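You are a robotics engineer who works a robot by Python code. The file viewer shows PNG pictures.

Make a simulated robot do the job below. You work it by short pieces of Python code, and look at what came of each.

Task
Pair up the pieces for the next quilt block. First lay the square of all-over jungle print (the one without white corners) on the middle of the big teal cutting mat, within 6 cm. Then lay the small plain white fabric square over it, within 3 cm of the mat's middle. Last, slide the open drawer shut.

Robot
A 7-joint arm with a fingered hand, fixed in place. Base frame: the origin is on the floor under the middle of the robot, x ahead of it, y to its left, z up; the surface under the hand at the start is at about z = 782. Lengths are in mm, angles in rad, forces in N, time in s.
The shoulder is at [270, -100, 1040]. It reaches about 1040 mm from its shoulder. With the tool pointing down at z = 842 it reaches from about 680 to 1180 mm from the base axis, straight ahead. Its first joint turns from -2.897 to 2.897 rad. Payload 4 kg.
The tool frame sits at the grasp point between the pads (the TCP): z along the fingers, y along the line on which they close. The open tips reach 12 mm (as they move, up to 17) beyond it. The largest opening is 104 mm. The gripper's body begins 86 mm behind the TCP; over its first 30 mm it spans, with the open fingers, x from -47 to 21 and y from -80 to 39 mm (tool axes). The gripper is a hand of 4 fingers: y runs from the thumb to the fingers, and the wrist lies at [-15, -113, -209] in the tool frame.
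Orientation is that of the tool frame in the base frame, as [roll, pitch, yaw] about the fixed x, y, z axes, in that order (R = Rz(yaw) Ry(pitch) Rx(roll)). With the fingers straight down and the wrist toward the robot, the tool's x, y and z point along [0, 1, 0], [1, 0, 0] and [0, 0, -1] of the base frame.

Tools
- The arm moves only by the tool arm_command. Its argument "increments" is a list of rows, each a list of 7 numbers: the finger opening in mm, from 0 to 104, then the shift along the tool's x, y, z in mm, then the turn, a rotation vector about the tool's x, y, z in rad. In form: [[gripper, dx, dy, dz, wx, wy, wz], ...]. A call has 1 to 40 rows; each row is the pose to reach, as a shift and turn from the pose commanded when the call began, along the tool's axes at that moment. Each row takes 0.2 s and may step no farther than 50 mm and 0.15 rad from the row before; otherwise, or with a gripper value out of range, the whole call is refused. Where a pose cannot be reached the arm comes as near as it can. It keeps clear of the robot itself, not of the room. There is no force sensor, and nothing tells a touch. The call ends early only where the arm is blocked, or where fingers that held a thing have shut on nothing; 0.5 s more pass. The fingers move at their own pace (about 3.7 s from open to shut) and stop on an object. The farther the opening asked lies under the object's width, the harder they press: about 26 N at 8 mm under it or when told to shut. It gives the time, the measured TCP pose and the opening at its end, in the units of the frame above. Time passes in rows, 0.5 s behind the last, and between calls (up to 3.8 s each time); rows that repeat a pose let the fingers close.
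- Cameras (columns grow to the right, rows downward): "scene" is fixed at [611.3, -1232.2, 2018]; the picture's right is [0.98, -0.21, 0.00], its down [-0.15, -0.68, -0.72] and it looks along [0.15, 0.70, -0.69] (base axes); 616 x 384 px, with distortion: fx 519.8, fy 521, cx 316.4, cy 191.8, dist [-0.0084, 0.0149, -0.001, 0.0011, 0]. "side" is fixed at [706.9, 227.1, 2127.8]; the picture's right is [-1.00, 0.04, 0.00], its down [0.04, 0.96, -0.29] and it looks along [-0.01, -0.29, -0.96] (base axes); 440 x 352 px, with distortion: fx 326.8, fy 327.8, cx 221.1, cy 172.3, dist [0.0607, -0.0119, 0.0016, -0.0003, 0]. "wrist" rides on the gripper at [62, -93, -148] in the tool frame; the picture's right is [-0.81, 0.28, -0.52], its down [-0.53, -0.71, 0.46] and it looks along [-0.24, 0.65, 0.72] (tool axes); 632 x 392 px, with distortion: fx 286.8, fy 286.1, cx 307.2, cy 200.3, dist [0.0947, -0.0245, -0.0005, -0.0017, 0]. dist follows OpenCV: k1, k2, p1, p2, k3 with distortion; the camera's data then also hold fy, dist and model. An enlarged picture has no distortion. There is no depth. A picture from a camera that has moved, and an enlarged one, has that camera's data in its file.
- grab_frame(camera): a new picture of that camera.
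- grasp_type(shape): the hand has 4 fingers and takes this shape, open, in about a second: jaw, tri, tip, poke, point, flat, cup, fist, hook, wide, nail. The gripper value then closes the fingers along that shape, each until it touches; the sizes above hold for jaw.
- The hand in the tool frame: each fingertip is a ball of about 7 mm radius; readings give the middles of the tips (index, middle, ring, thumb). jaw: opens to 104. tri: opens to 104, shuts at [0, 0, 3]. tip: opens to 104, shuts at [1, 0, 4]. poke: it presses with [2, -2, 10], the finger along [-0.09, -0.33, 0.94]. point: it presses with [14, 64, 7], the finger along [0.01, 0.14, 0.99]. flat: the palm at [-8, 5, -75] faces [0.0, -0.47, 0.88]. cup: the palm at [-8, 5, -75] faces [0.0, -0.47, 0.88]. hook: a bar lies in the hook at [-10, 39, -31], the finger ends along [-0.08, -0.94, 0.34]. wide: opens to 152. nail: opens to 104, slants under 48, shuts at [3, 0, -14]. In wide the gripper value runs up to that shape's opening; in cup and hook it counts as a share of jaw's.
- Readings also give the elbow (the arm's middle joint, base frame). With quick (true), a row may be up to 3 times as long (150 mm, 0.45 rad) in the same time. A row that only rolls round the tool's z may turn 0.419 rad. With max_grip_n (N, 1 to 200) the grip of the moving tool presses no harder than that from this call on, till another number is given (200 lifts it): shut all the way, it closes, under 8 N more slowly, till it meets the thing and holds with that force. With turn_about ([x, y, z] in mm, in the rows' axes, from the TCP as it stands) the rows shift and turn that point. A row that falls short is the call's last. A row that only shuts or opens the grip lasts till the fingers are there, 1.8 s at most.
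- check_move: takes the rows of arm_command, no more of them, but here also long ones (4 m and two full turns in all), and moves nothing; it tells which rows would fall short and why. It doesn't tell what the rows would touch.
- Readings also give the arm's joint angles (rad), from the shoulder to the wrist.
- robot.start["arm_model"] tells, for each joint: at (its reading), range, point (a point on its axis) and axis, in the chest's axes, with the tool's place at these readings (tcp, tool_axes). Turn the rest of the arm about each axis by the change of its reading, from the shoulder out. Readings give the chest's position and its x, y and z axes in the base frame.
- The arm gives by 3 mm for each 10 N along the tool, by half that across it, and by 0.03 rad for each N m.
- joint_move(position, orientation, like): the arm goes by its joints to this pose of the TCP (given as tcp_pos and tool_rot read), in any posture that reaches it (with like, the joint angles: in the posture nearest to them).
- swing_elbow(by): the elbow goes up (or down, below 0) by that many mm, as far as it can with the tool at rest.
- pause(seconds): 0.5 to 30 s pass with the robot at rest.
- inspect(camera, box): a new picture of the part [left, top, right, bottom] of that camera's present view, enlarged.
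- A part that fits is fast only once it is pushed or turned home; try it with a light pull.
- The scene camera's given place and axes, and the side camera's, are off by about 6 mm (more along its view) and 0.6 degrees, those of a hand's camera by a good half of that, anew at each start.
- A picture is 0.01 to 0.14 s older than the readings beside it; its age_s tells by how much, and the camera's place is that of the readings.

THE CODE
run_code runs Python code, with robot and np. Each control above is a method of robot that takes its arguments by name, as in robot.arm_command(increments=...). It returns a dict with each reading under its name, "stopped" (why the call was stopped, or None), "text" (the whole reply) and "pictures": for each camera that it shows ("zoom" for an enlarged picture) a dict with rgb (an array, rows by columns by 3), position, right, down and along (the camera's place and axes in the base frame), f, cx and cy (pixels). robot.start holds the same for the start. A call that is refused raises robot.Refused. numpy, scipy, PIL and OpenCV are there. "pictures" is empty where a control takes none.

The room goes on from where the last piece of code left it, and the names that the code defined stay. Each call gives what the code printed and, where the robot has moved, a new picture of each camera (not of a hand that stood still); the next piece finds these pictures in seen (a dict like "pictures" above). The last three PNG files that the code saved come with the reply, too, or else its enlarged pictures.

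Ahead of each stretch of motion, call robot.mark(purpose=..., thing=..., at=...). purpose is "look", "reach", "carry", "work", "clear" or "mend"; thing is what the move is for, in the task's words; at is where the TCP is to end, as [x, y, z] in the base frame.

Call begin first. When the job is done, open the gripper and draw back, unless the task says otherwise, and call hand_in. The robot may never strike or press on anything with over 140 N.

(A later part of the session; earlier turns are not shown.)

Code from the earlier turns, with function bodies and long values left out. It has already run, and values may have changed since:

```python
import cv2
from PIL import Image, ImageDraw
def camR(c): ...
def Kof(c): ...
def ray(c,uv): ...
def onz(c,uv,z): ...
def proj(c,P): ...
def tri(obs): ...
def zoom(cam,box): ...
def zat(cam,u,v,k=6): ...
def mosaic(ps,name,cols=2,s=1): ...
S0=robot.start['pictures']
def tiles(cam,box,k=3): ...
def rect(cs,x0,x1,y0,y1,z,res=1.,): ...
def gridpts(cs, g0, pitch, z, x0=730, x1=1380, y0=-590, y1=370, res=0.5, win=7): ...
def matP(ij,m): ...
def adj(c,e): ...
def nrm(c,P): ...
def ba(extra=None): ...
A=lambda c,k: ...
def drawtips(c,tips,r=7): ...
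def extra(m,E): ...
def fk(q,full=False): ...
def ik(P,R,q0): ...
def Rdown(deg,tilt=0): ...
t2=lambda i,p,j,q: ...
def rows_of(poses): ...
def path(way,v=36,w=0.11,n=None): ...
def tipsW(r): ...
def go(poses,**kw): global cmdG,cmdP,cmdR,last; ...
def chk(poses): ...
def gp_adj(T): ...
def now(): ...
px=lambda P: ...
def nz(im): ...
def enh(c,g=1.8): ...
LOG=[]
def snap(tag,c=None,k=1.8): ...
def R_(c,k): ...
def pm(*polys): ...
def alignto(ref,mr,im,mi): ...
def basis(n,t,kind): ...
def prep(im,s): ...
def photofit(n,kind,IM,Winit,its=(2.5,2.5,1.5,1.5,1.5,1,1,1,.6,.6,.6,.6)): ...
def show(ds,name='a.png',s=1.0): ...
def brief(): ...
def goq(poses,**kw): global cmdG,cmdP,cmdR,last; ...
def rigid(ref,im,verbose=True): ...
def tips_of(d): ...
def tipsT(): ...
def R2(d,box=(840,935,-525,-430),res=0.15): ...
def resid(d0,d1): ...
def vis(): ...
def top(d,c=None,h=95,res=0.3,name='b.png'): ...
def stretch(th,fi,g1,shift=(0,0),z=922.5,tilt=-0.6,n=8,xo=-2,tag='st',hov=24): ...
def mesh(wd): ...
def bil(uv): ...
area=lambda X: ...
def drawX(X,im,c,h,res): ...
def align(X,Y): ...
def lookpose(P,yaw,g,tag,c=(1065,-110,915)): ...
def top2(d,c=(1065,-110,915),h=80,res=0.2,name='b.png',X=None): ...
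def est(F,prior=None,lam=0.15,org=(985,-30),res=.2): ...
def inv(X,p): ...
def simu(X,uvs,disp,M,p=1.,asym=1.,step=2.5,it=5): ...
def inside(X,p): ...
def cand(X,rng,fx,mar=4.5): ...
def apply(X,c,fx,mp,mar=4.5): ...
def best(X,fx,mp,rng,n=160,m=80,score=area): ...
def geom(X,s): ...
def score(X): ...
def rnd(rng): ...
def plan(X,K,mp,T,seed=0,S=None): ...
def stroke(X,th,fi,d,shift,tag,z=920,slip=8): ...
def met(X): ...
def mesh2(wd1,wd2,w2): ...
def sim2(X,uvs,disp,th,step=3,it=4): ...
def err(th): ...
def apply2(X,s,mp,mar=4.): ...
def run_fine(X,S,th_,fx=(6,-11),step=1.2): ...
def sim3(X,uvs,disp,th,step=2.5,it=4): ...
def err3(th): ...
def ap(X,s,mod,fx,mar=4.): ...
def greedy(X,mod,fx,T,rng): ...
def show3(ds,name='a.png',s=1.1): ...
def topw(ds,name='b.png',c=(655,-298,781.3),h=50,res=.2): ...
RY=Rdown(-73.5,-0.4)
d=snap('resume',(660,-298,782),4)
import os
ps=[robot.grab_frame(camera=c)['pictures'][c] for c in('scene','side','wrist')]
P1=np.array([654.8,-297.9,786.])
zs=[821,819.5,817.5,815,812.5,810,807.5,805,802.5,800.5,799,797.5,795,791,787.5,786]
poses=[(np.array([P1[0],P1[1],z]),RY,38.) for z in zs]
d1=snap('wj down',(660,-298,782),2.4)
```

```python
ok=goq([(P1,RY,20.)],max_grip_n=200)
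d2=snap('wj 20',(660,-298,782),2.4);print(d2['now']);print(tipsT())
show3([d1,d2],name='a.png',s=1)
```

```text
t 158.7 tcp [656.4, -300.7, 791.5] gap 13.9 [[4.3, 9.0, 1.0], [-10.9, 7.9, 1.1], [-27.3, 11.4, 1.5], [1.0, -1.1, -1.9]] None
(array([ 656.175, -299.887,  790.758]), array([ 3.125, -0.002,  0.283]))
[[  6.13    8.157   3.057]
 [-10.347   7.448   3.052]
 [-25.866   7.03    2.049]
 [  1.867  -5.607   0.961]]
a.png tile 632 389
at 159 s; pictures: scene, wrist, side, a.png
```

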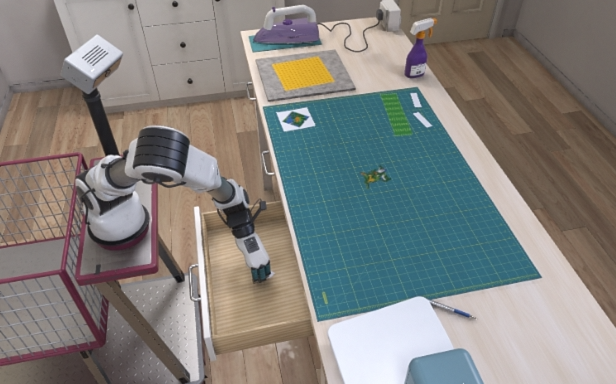

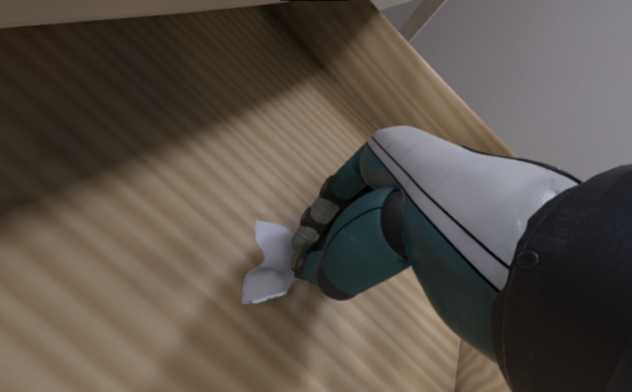

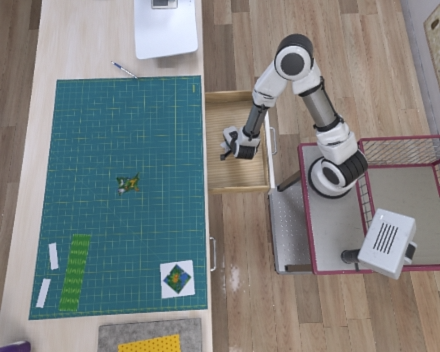

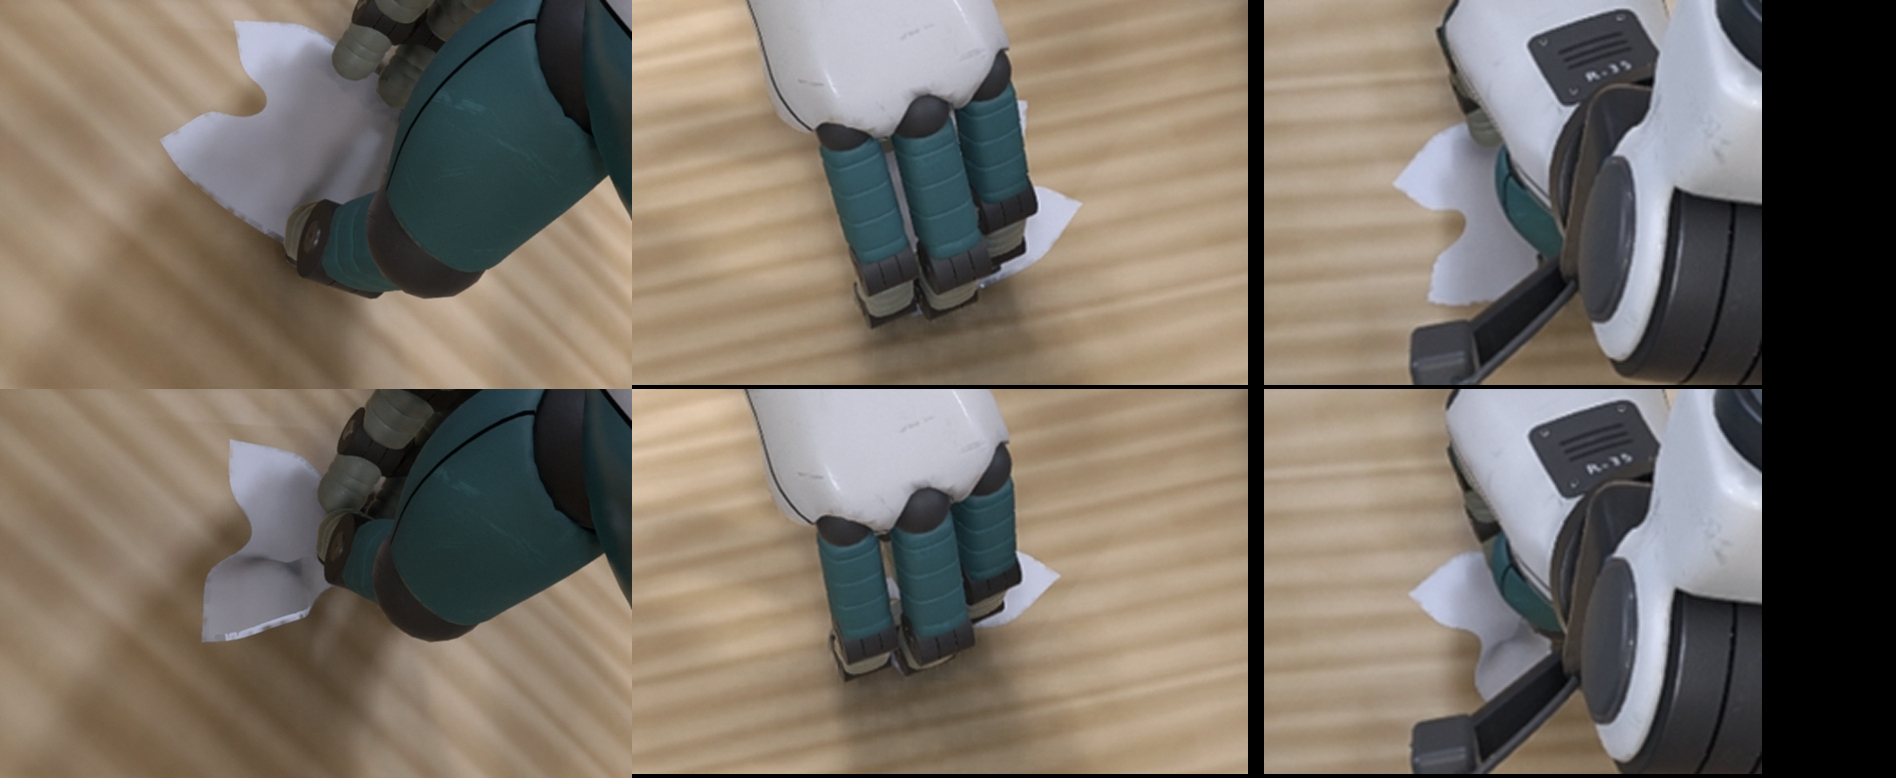

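```python
z1=zat('wrist',290,258,4.5)
d3=snap('wj 20b',(660,-298,782),2.4);print(d3['now']);print(tipsT())
mosaic([cv2.resize(enh(z1,1.9),None,fx=2,fy=2,interpolation=cv2.INTER_CUBIC)],'a.png',1)
topw([d3],name='b.png')
```

```text
(array([ 656.175, -299.887,  790.758]), array([ 3.125, -0.002,  0.283]))
[[  6.13    8.157   3.057]
 [-10.347   7.448   3.052]
 [-25.866   7.03    2.049]
 [  1.867  -5.607   0.961]]
a.png tile 1264 778
b.png tile 500 500
at 159 s; pictures: scene, wrist, side, a.png, b.png
```

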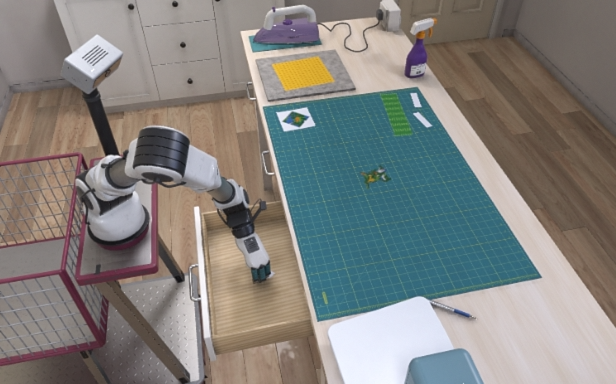

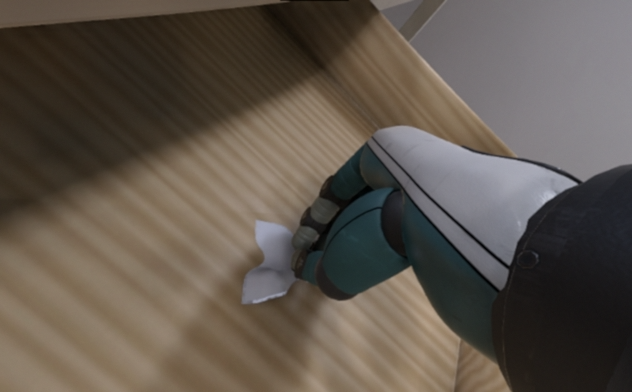

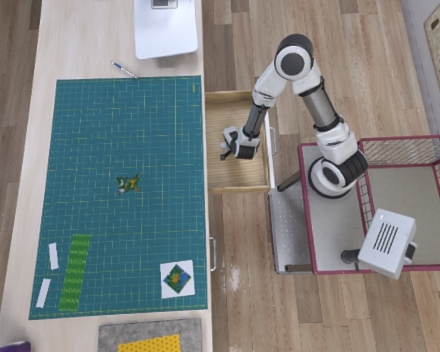

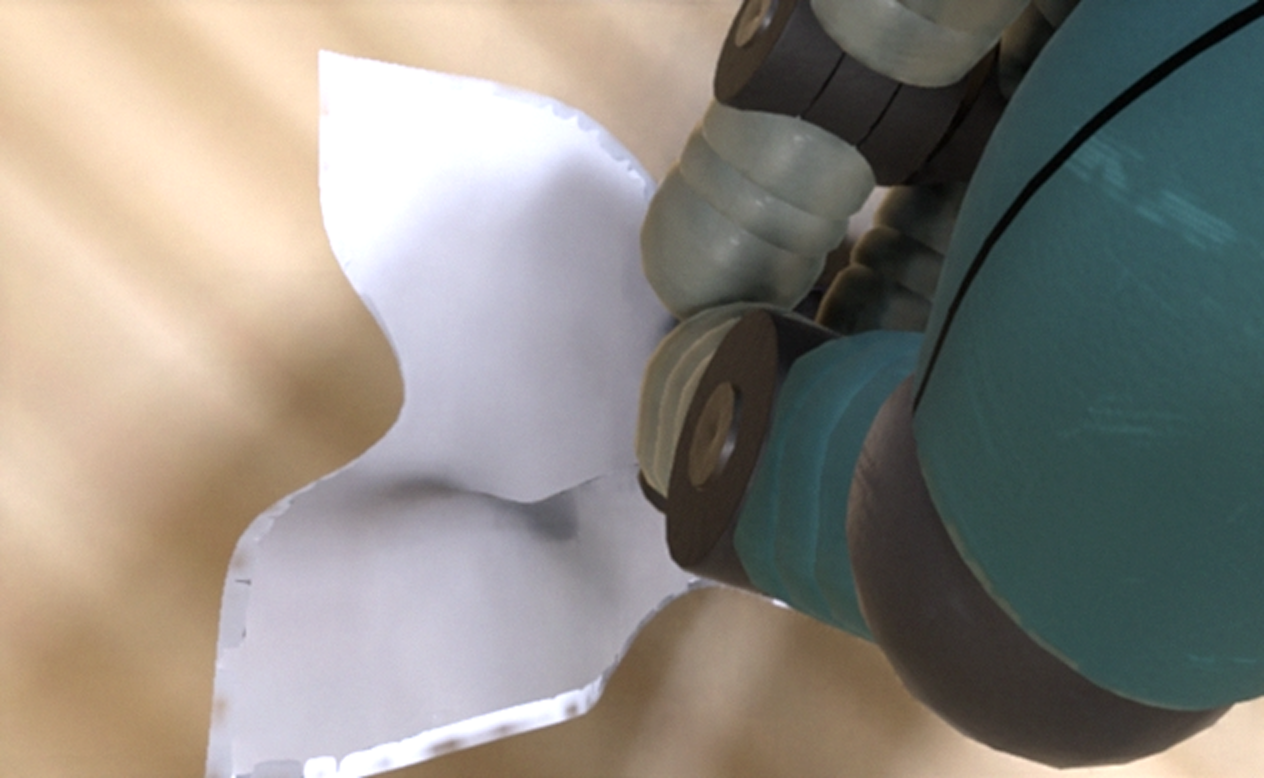

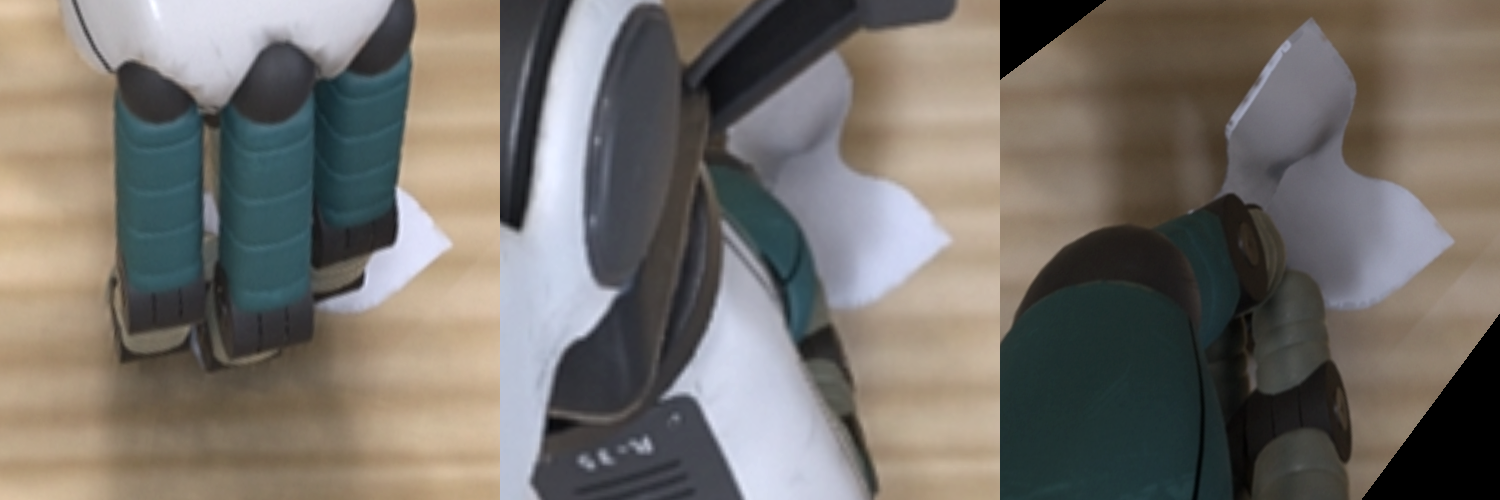

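View /workdir/runs/start0/a.png

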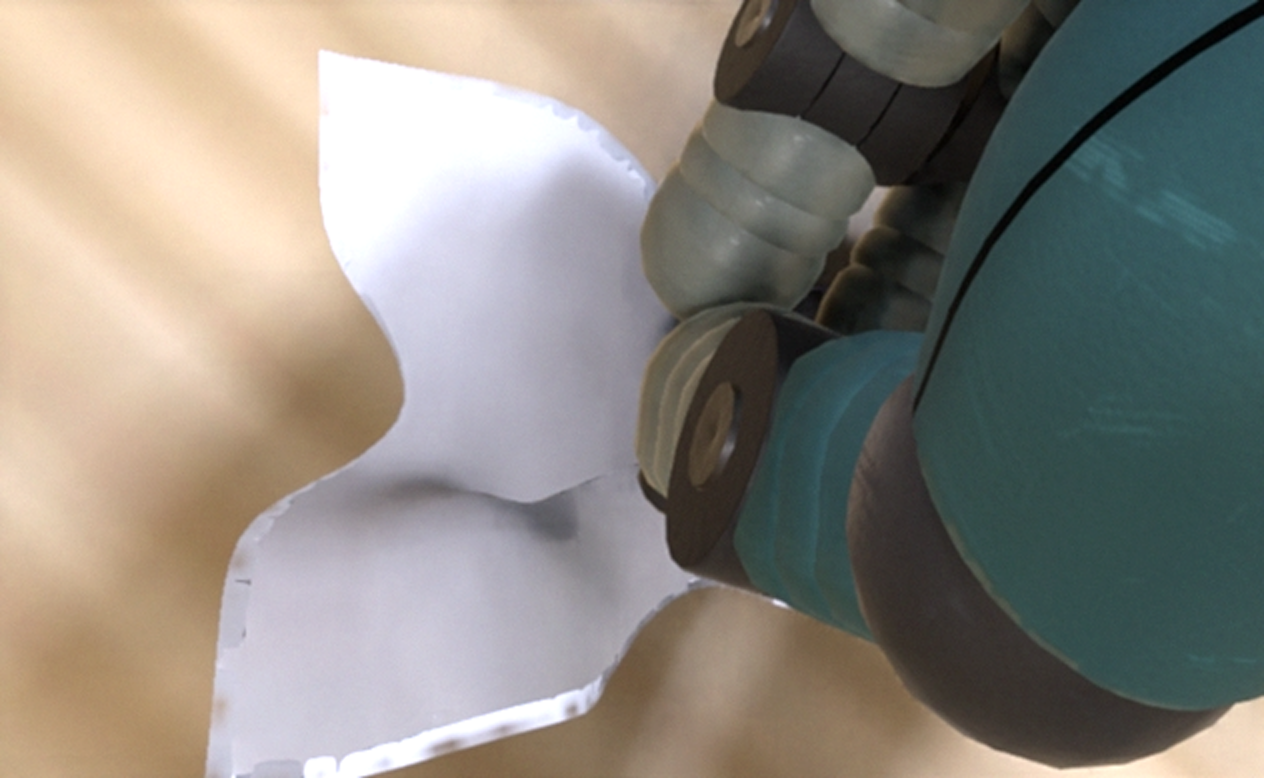

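```python
robot.mark(purpose='carry',thing='small plain white fabric square',at=[654.8,-297.9,815])
poses=[(np.array([P1[0],P1[1],z]),RY,0.) for z in (787,790,793,797,802,808,813,815)]
ok=goq(poses,max_grip_n=14)
d4=snap('wj lift',(660,-298,782),2.4);print(d4['now']);print(tipsT())
show3([d3,d4],name='a.png',s=1);topw([d4],name='b.png')
```

```text
t 161.3 tcp [655.2, -297.2, 812.8] gap 0.0 [[6.0, 7.1, 4.0], [-10.5, 2.0, 3.3], [-27.1, 3.0, 2.0], [0.0, -1.1, -0.3]] None
(array([ 654.768, -296.796,  811.544]), array([3.136, 0.002, 0.285]))
[[  6.698   6.225   5.044]
 [ -9.602   1.404   4.01 ]
 [-25.688   2.91    2.02 ]
 [  0.731  -1.772   0.988]]
a.png tile 632 389
b.png tile 500 500
at 161 s; pictures: scene, wrist, side, a.png, b.png
```

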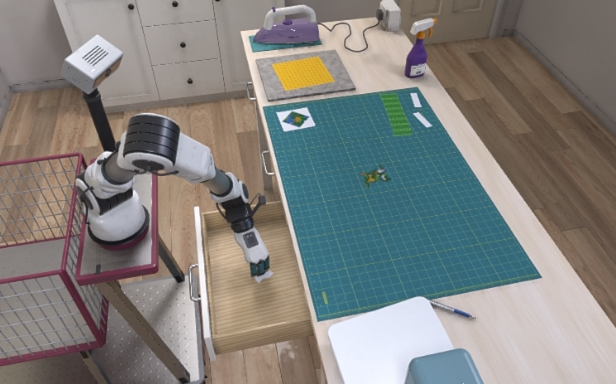

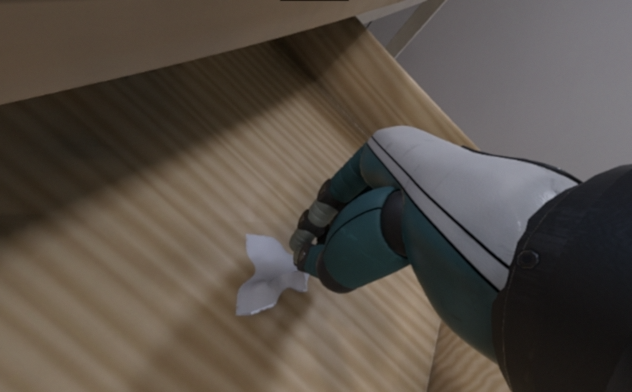

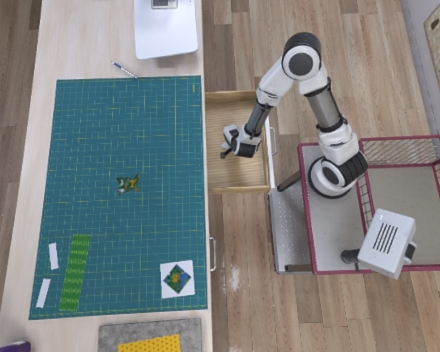

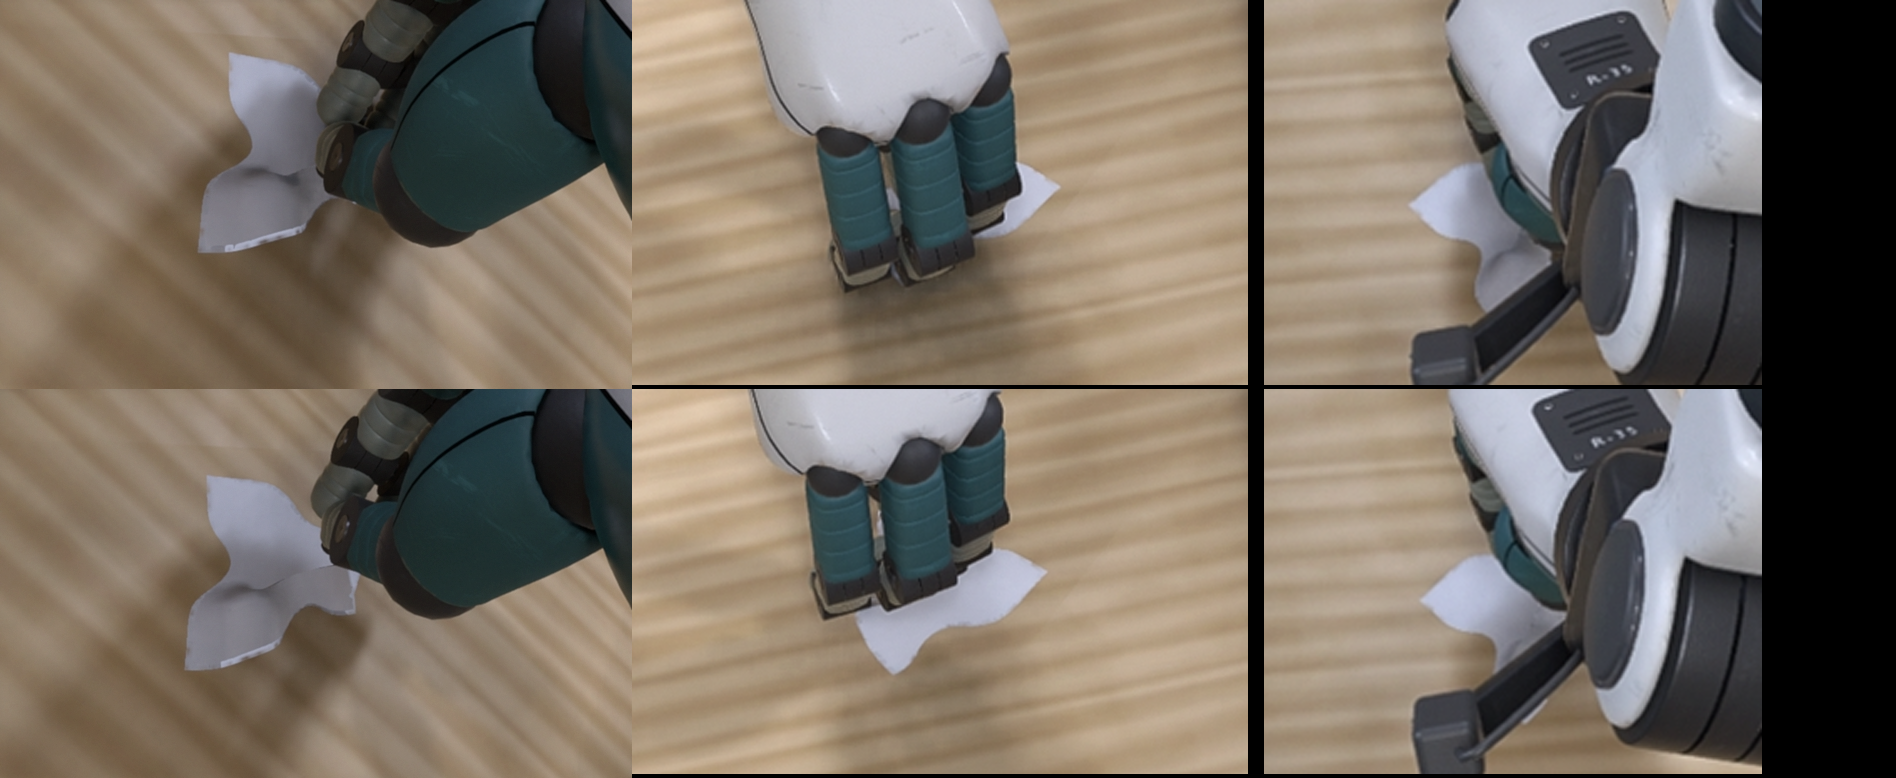

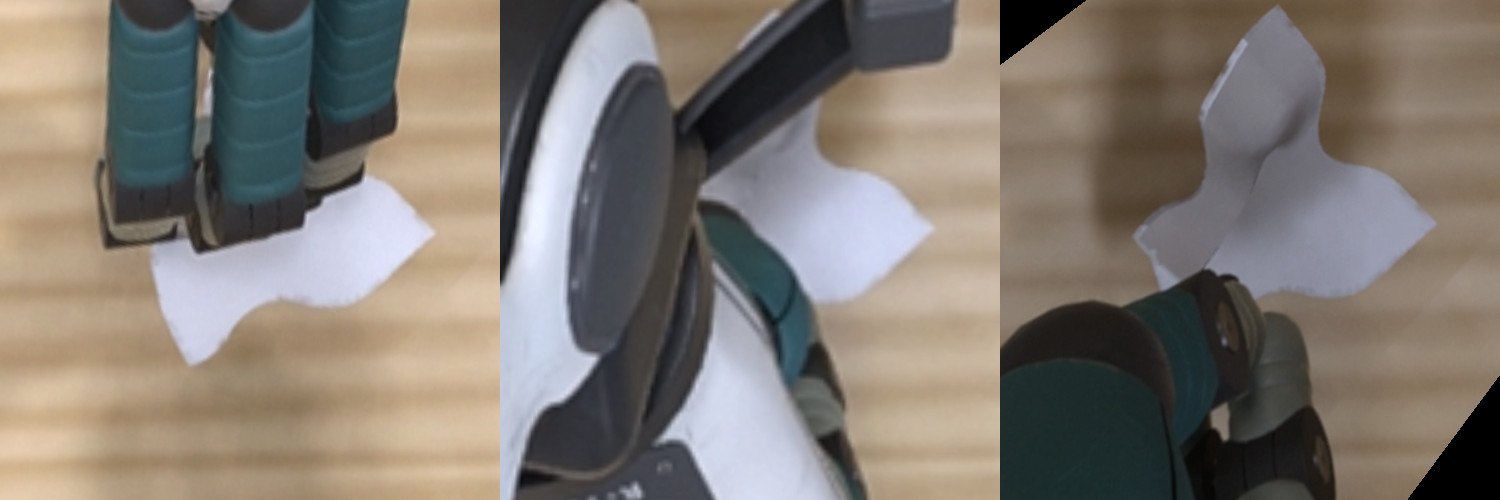

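```python
zw=zat('wrist',275,275,4.0)
c=np.array([660,-278,786.])
zs_=zat('side',*proj(A(S0['side'],'side'),c)[0],6);zc=zat('scene',*proj(A(S0['scene'],'scene'),c)[0],6)
print(zw['rgb'].shape,zs_['rgb'].shape,zc['rgb'].shape)
Image.fromarray(cv2.resize(enh(zw,1.7),None,fx=2.5,fy=2.5,interpolation=cv2.INTER_CUBIC)).save('a.png')
mosaic([cv2.resize(enh(zs_,1.1)[116:236,160:280],None,fx=7,fy=7,interpolation=cv2.INTER_CUBIC),cv2.resize(enh(zc,1.05)[132:300,224:392],None,fx=5,fy=5,interpolation=cv2.INTER_CUBIC)],'b.png',2)
print(A(zw,'w')['position'],A(zs_,'side')['position'],A(zc,'scene')['position'])
```

```text
(389, 632, 3) (351, 440, 3) (385, 616, 3)
b.png tile 840 840
[ 688.964 -186.47   964.043] [ 710.109  228.147 2131.217] [  610.597 -1226.62   2017.384]
at 161 s; pictures: a.png, b.png
```

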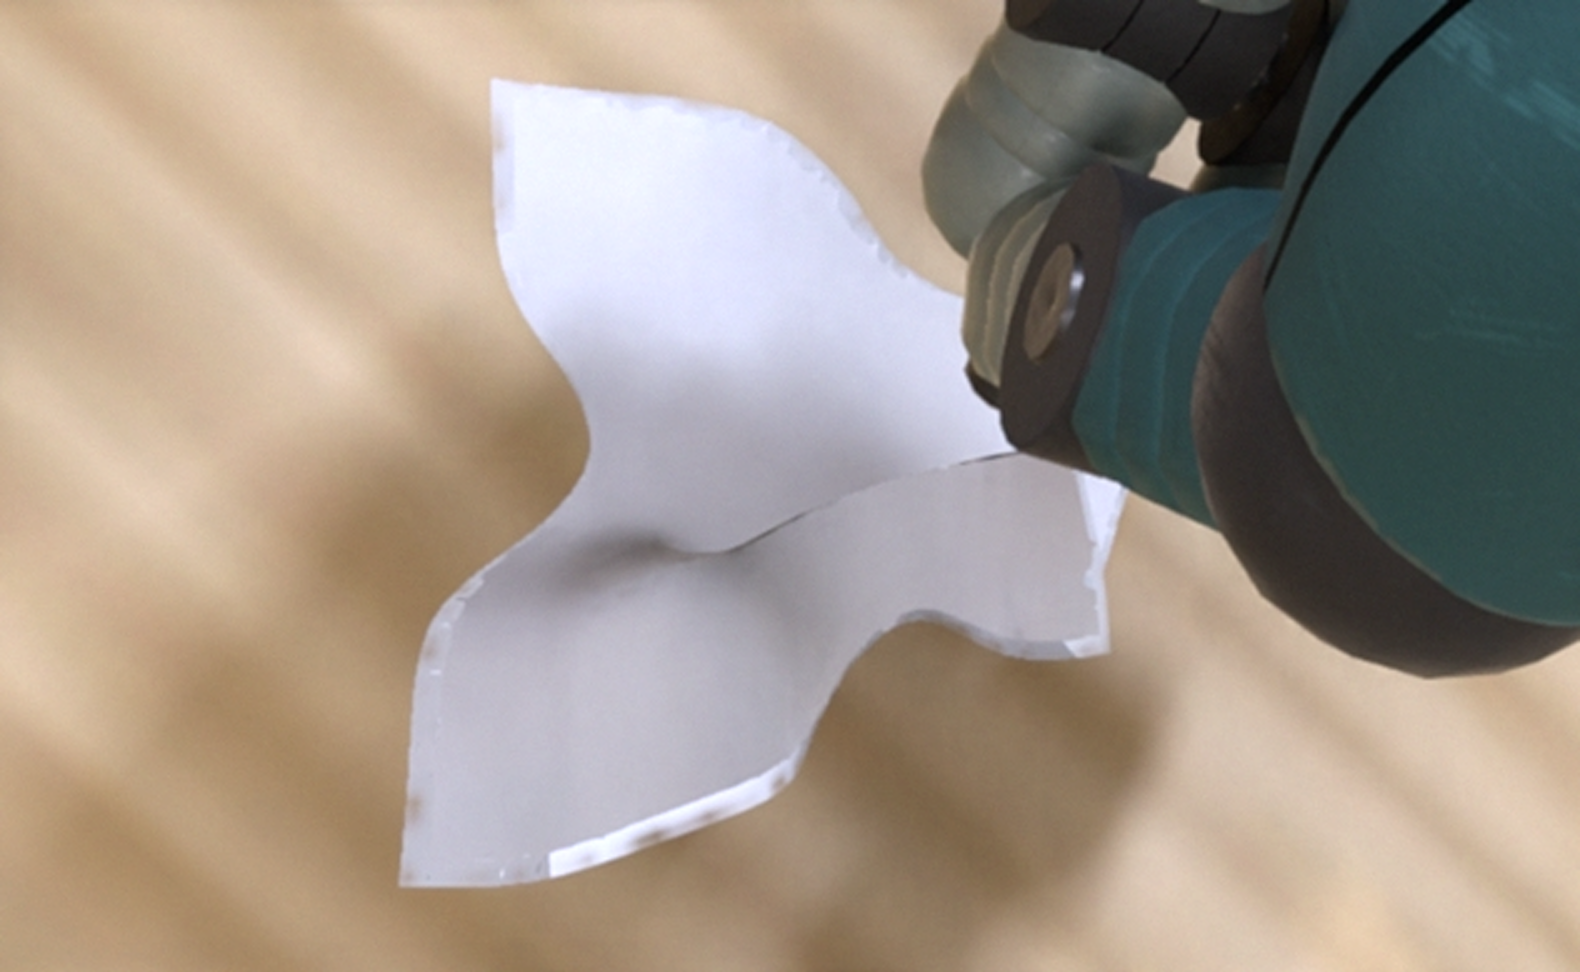

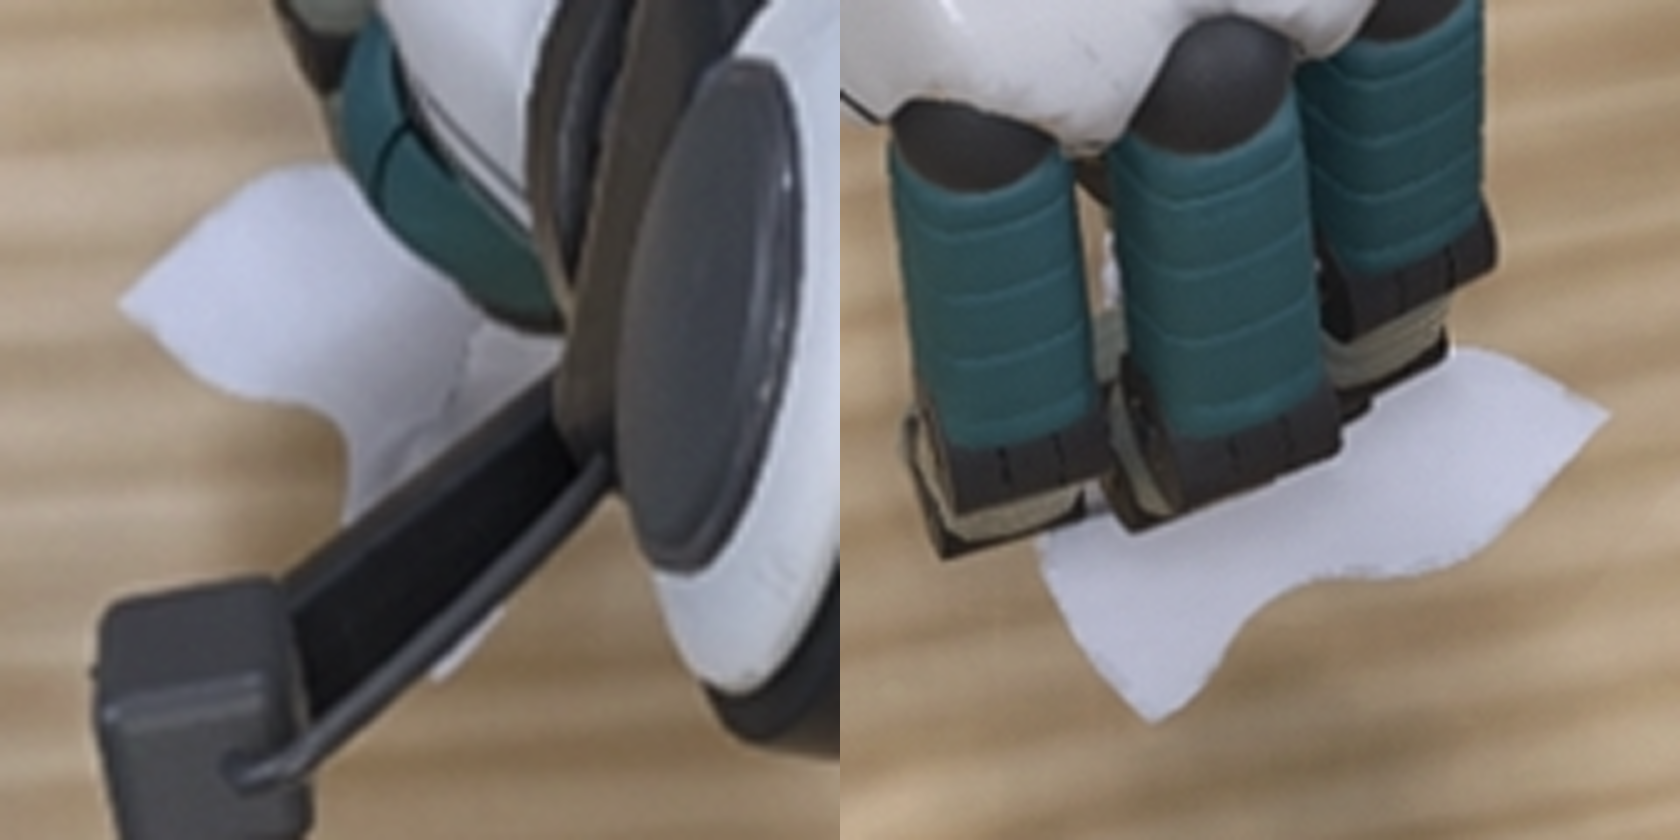

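```python
cw=A(zw,'w');cs=A(zs_,'side');cc=A(zc,'scene')
W=lambda u,v:((u+.5)/2.5-.5,(v+.5)/2.5-.5)
Sd=lambda u,v:((u+.5)/7-.5+160,(v+.5)/7-.5+116)
Sc=lambda u,v:((u-840+.5)/5-.5+224,(v+.5)/5-.5+132)
print('flat corner',tri([(cw,W(491,78)),(cs,Sd(117,303))]),tri([(cw,W(491,78)),(cc,Sc(1610,412))]),tri([(cs,Sd(117,303)),(cc,Sc(1610,412))]))
print(onz(cw,W(491,78),782),onz(cs,Sd(117,303),782),onz(cc,Sc(1610,412),782))
print('raised corner',tri([(cw,W(399,886)),(cs,Sd(438,686))]))
for z in (782,790,795,800,805,810):
    print(z,onz(cw,W(399,886),z).round(1),onz(cs,Sd(438,686),z).round(1),'| kink',onz(cw,W(793,778),z).round(1),'| c2',onz(cw,W(1110,653),z).round(1),'| scene gap',onz(cc,Sc(1108,232),z).round(1),onz(cc,Sc(1103,272),z).round(1))
for p in [(560,570),(650,545),(730,550),(880,485),(1015,452),(590,450),(480,575),(430,640),(920,612)]:
    print(p,onz(cw,W(*p),782).round(1),onz(cw,W(*p),792).round(1))
```

```text
flat corner (array([ 691.942, -295.34 ,  776.893]), [0.4, 0.4]) (array([ 692.147, -293.386,  780.099]), [0.1, 0.1]) (array([ 691.78 , -293.915,  780.815]), [0.2, 0.2])
[ 692.248 -292.289  782.   ] [ 691.613 -293.443  782.   ] [ 691.886 -294.82   782.   ]
raised corner (array([ 659.597, -250.865,  775.944]), [0.3, 0.3])
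782 [ 660.6 -248.5  782. ] [ 659.8 -249.   782. ] | kink [ 644.8 -271.1  782. ] | c2 [ 631.3 -294.7  782. ] | scene gap [ 647.1 -262.3  782. ] [ 645.9 -267.1  782. ]
790 [ 661.8 -245.8  790. ] [ 660.1 -246.2  790. ] | kink [ 646.7 -267.4  790. ] | c2 [ 633.8 -289.9  790. ] | scene gap [ 646.8 -268.6  790. ] [ 645.7 -273.3  790. ]
795 [ 662.6 -244.1  795. ] [ 660.3 -244.4  795. ] | kink [ 647.9 -265.   795. ] | c2 [ 635.4 -287.   795. ] | scene gap [ 646.7 -272.5  795. ] [ 645.5 -277.2  795. ]
800 [ 663.4 -242.4  800. ] [ 660.5 -242.6  800. ] | kink [ 649.1 -262.7  800. ] | c2 [ 637. -284.  800.] | scene gap [ 646.5 -276.4  800. ] [ 645.4 -281.1  800. ]
805 [ 664.2 -240.7  805. ] [ 660.6 -240.9  805. ] | kink [ 650.3 -260.4  805. ] | c2 [ 638.6 -281.   805. ] | scene gap [ 646.4 -280.3  805. ] [ 645.2 -285.   805. ]
810 [ 664.9 -239.   810. ] [ 660.8 -239.1  810. ] | kink [ 651.6 -258.1  810. ] | c2 [ 640.2 -278.1  810. ] | scene gap [ 646.2 -284.2  810. ] [ 645.1 -288.8  810. ]
(560, 570) [ 665.7 -270.   782. ] [ 667.  -265.4  792. ]
(650, 545) [ 662.2 -275.7  782. ] [ 663.6 -270.8  792. ]
(730, 550) [ 657.7 -279.5  782. ] [ 659.4 -274.4  792. ]
(880, 485) [ 652.2 -291.2  782. ] [ 654.2 -285.4  792. ]
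(1015, 452) [ 645.8 -301.   782. ] [ 648.1 -294.7  792. ]
(590, 450) [ 669.5 -277.5  782. ] [ 670.5 -272.5  792. ]
(480, 575) [ 669.5 -266.   782. ] [ 670.5 -261.6  792. ]
(430, 640) [ 669.1 -260.6  782. ] [ 670.2 -256.6  792. ]
(920, 612) [ 644.4 -286.3  782. ] [ 646.9 -280.8  792. ]
at 161 s; pictures: none, as the robot has not moved
```

```python
L={l['tag']:l for l in LOG}
show([L[k] for k in('e2 up9','spread down','spread 64')],'a.png',1.2)
show([L[k] for k in('fold shut','fold lifted','over middle')],'b.png',1.2)
show([L[k] for k in('set down','opened','look1')],'c.png',1.2)
```

```text
a.png tile 758 466
b.png tile 758 466
c.png tile 758 466
at 161 s; pictures: a.png, b.png, c.png
```

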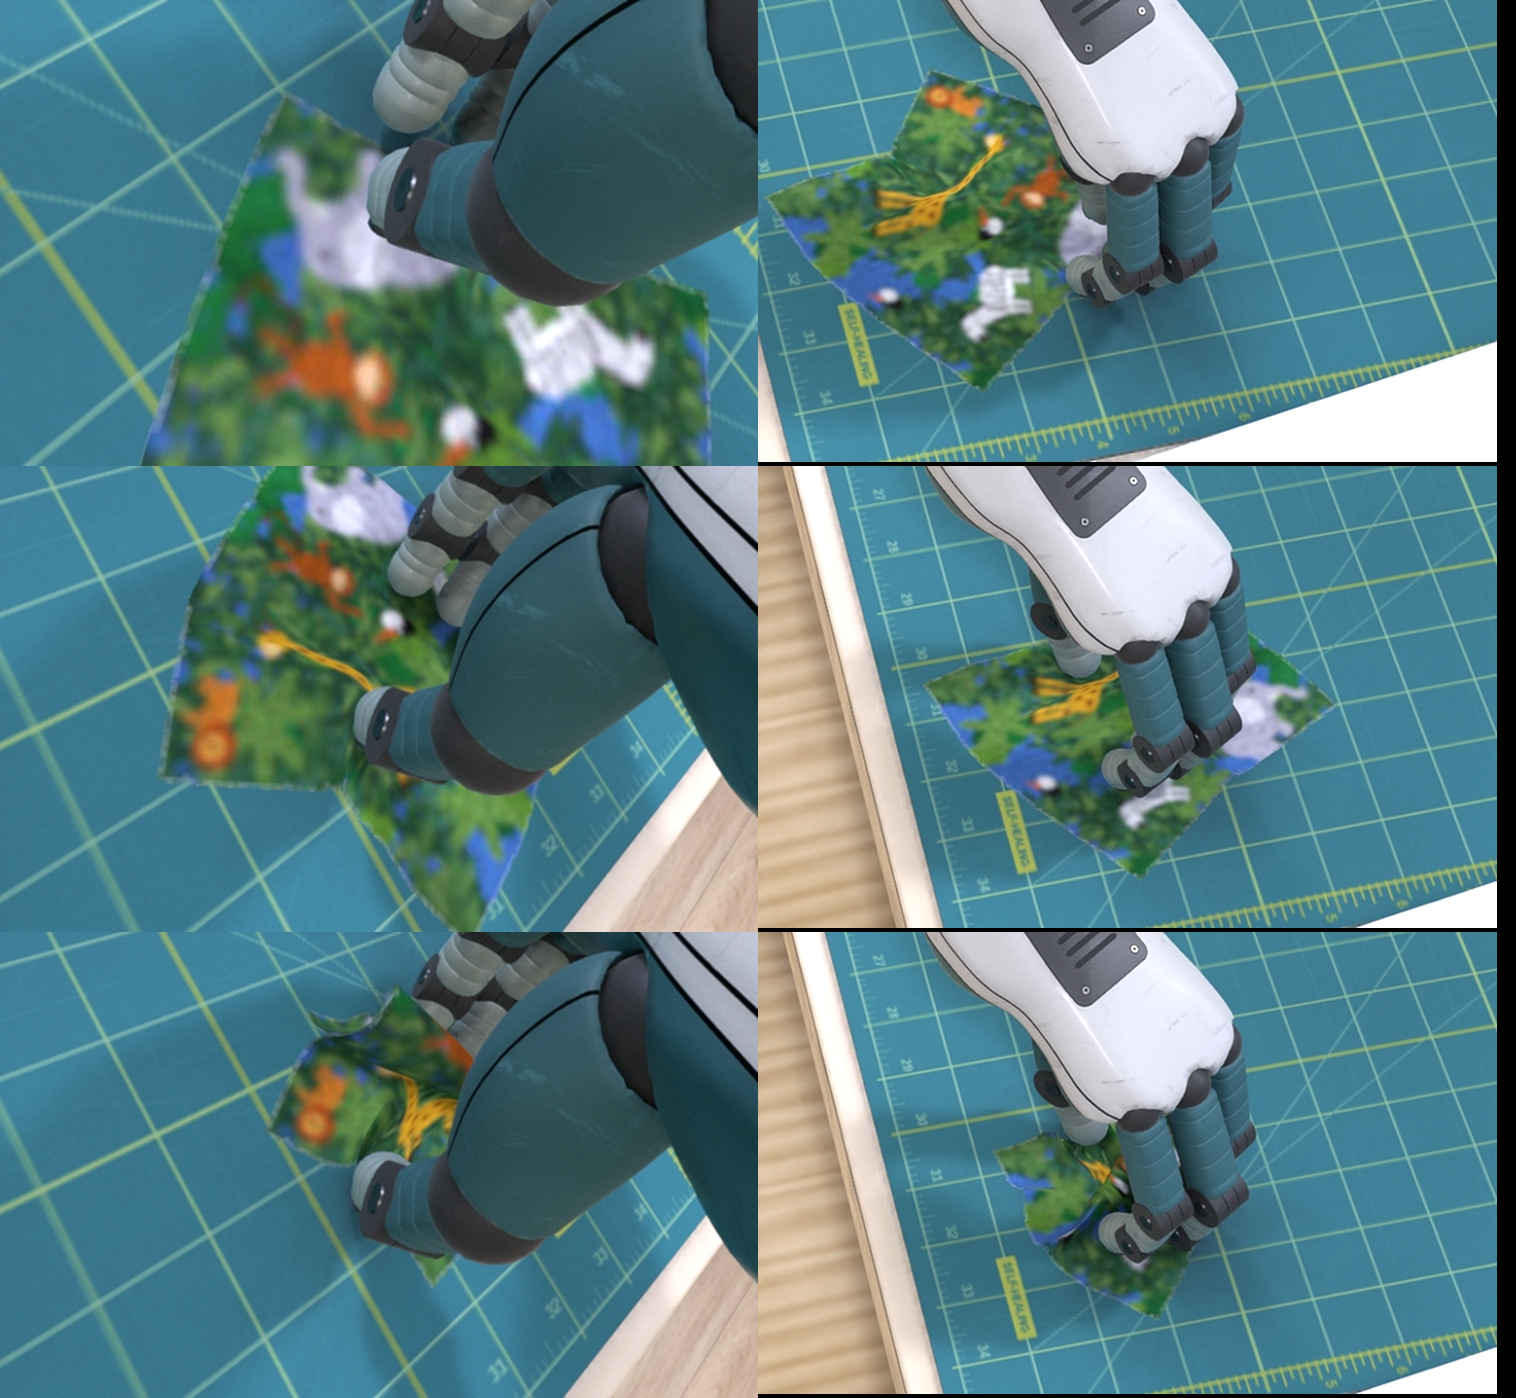

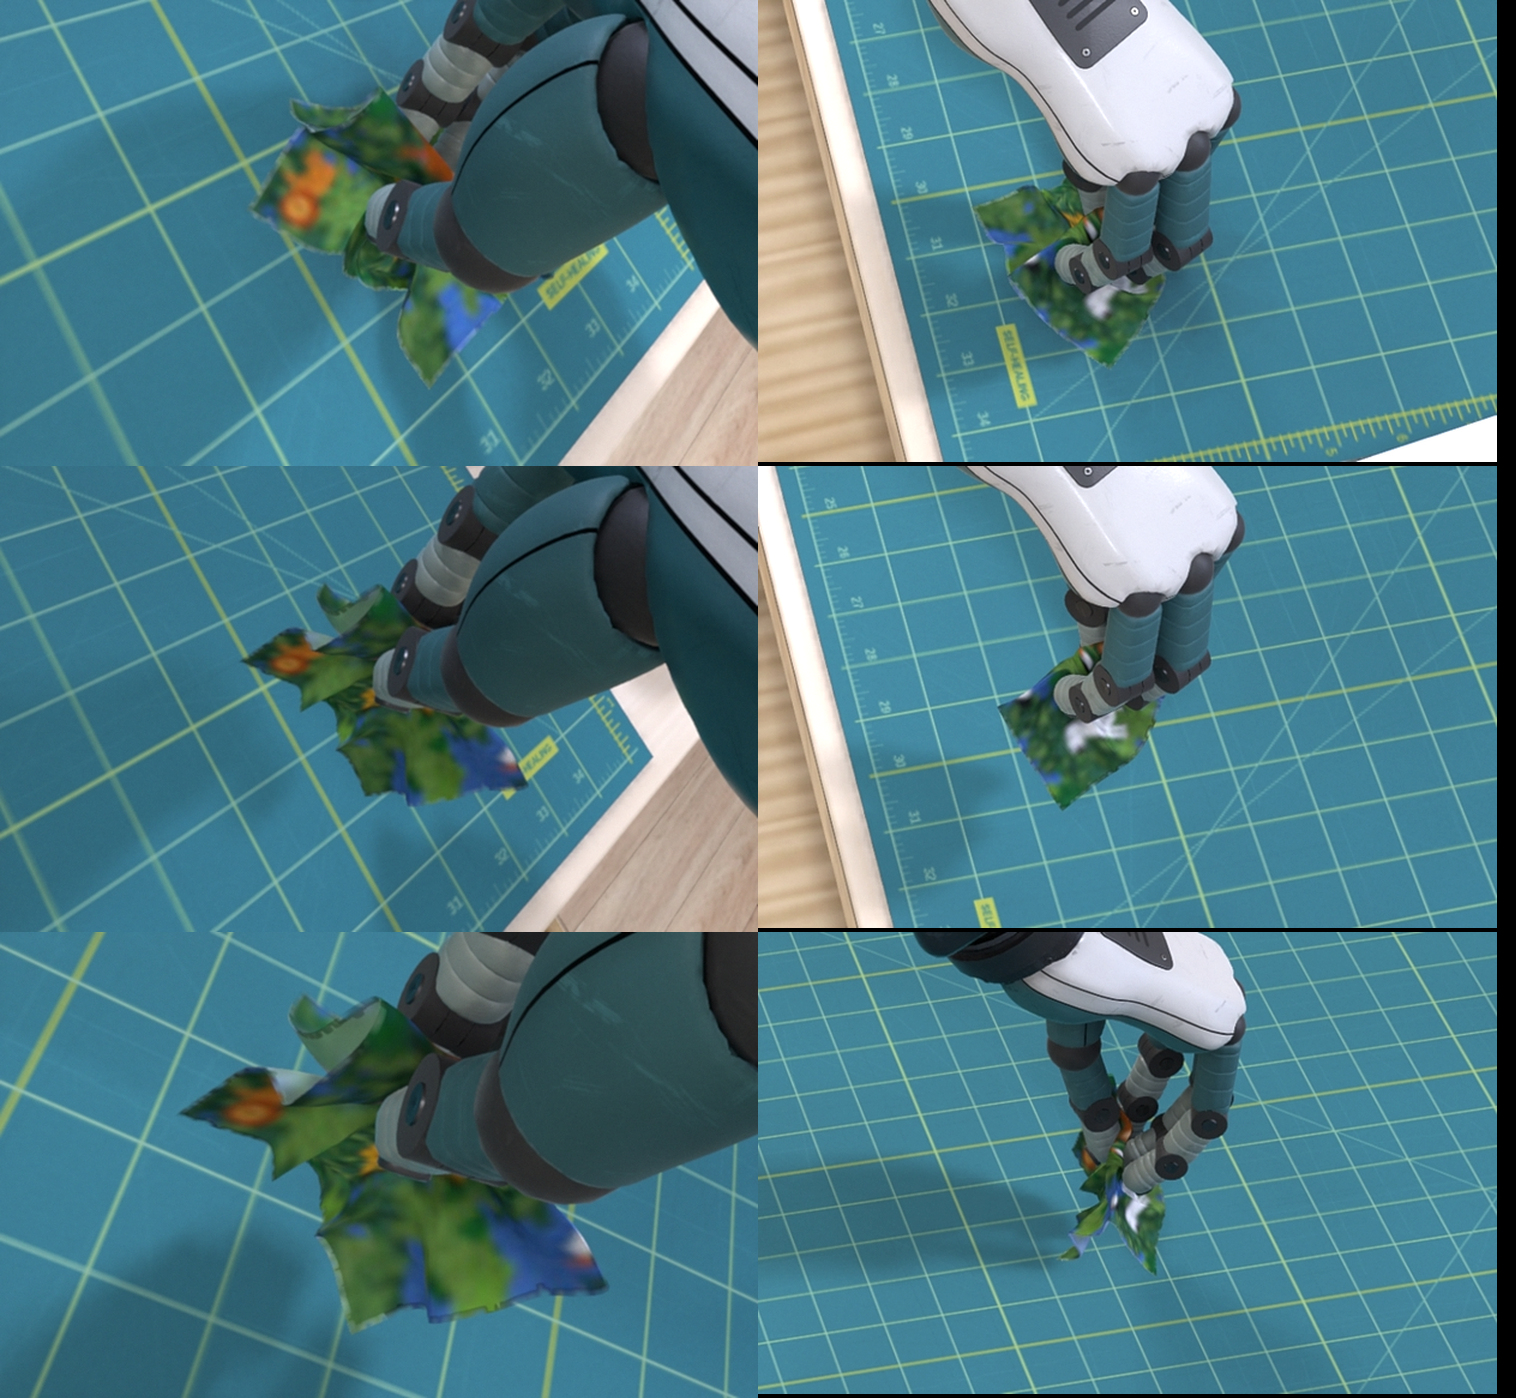

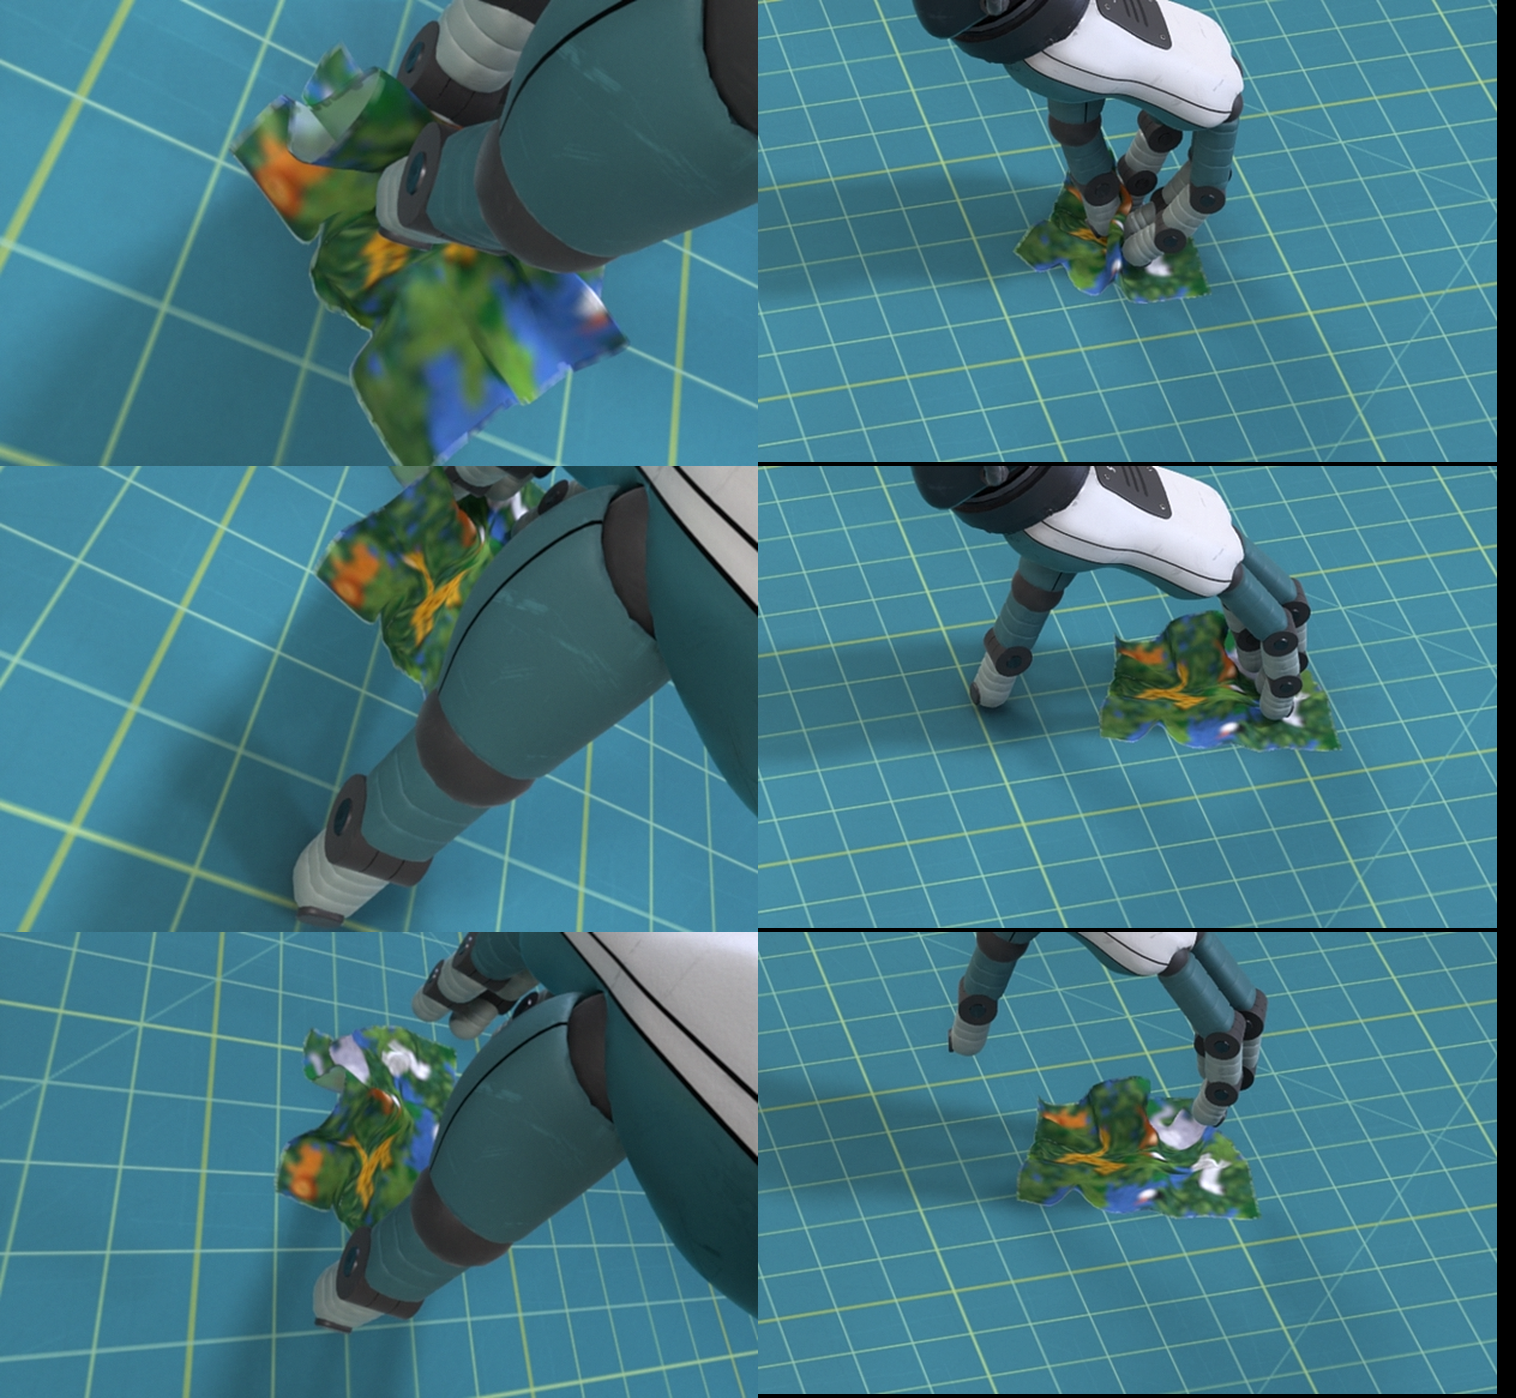

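```python
for yaw in (-34,-25,-15):
    Rn=Rdown(yaw,-0.4)
    ps=path([(np.array([649,-284,818.]),Rn,36.)])
    print(yaw,len(ps)); chk(ps+[(np.array([649,-284,790.]),Rn,36.)])
```

```text
-34 9
10 would fall short: row 8, 9 (row 8: joint 4 at its end (1 is at the shoulder); short by 3.0 mm and 0.07 rad; another posture of the arm reaches the last pose)
fingertips at the last pose, as now bent (base frame): [[659.0, -283.0, 785.0], [645.0, -294.0, 786.0], [637.0, -308.0, 788.0], [649.0, -283.0, 789.0]]
-25 10
11 every row is in reach
fingertips at the last pose, as now bent (base frame): [[659.0, -281.0, 785.0], [647.0, -294.0, 786.0], [641.0, -309.0, 788.0], [649.0, -283.0, 789.0]]
-15 12
13 every row is in reach
fingertips at the last pose, as now bent (base frame): [[658.0, -280.0, 785.0], [649.0, -295.0, 786.0], [646.0, -310.0, 788.0], [649.0, -283.0, 789.0]]
at 161 s; pictures: scene, wrist, side
```

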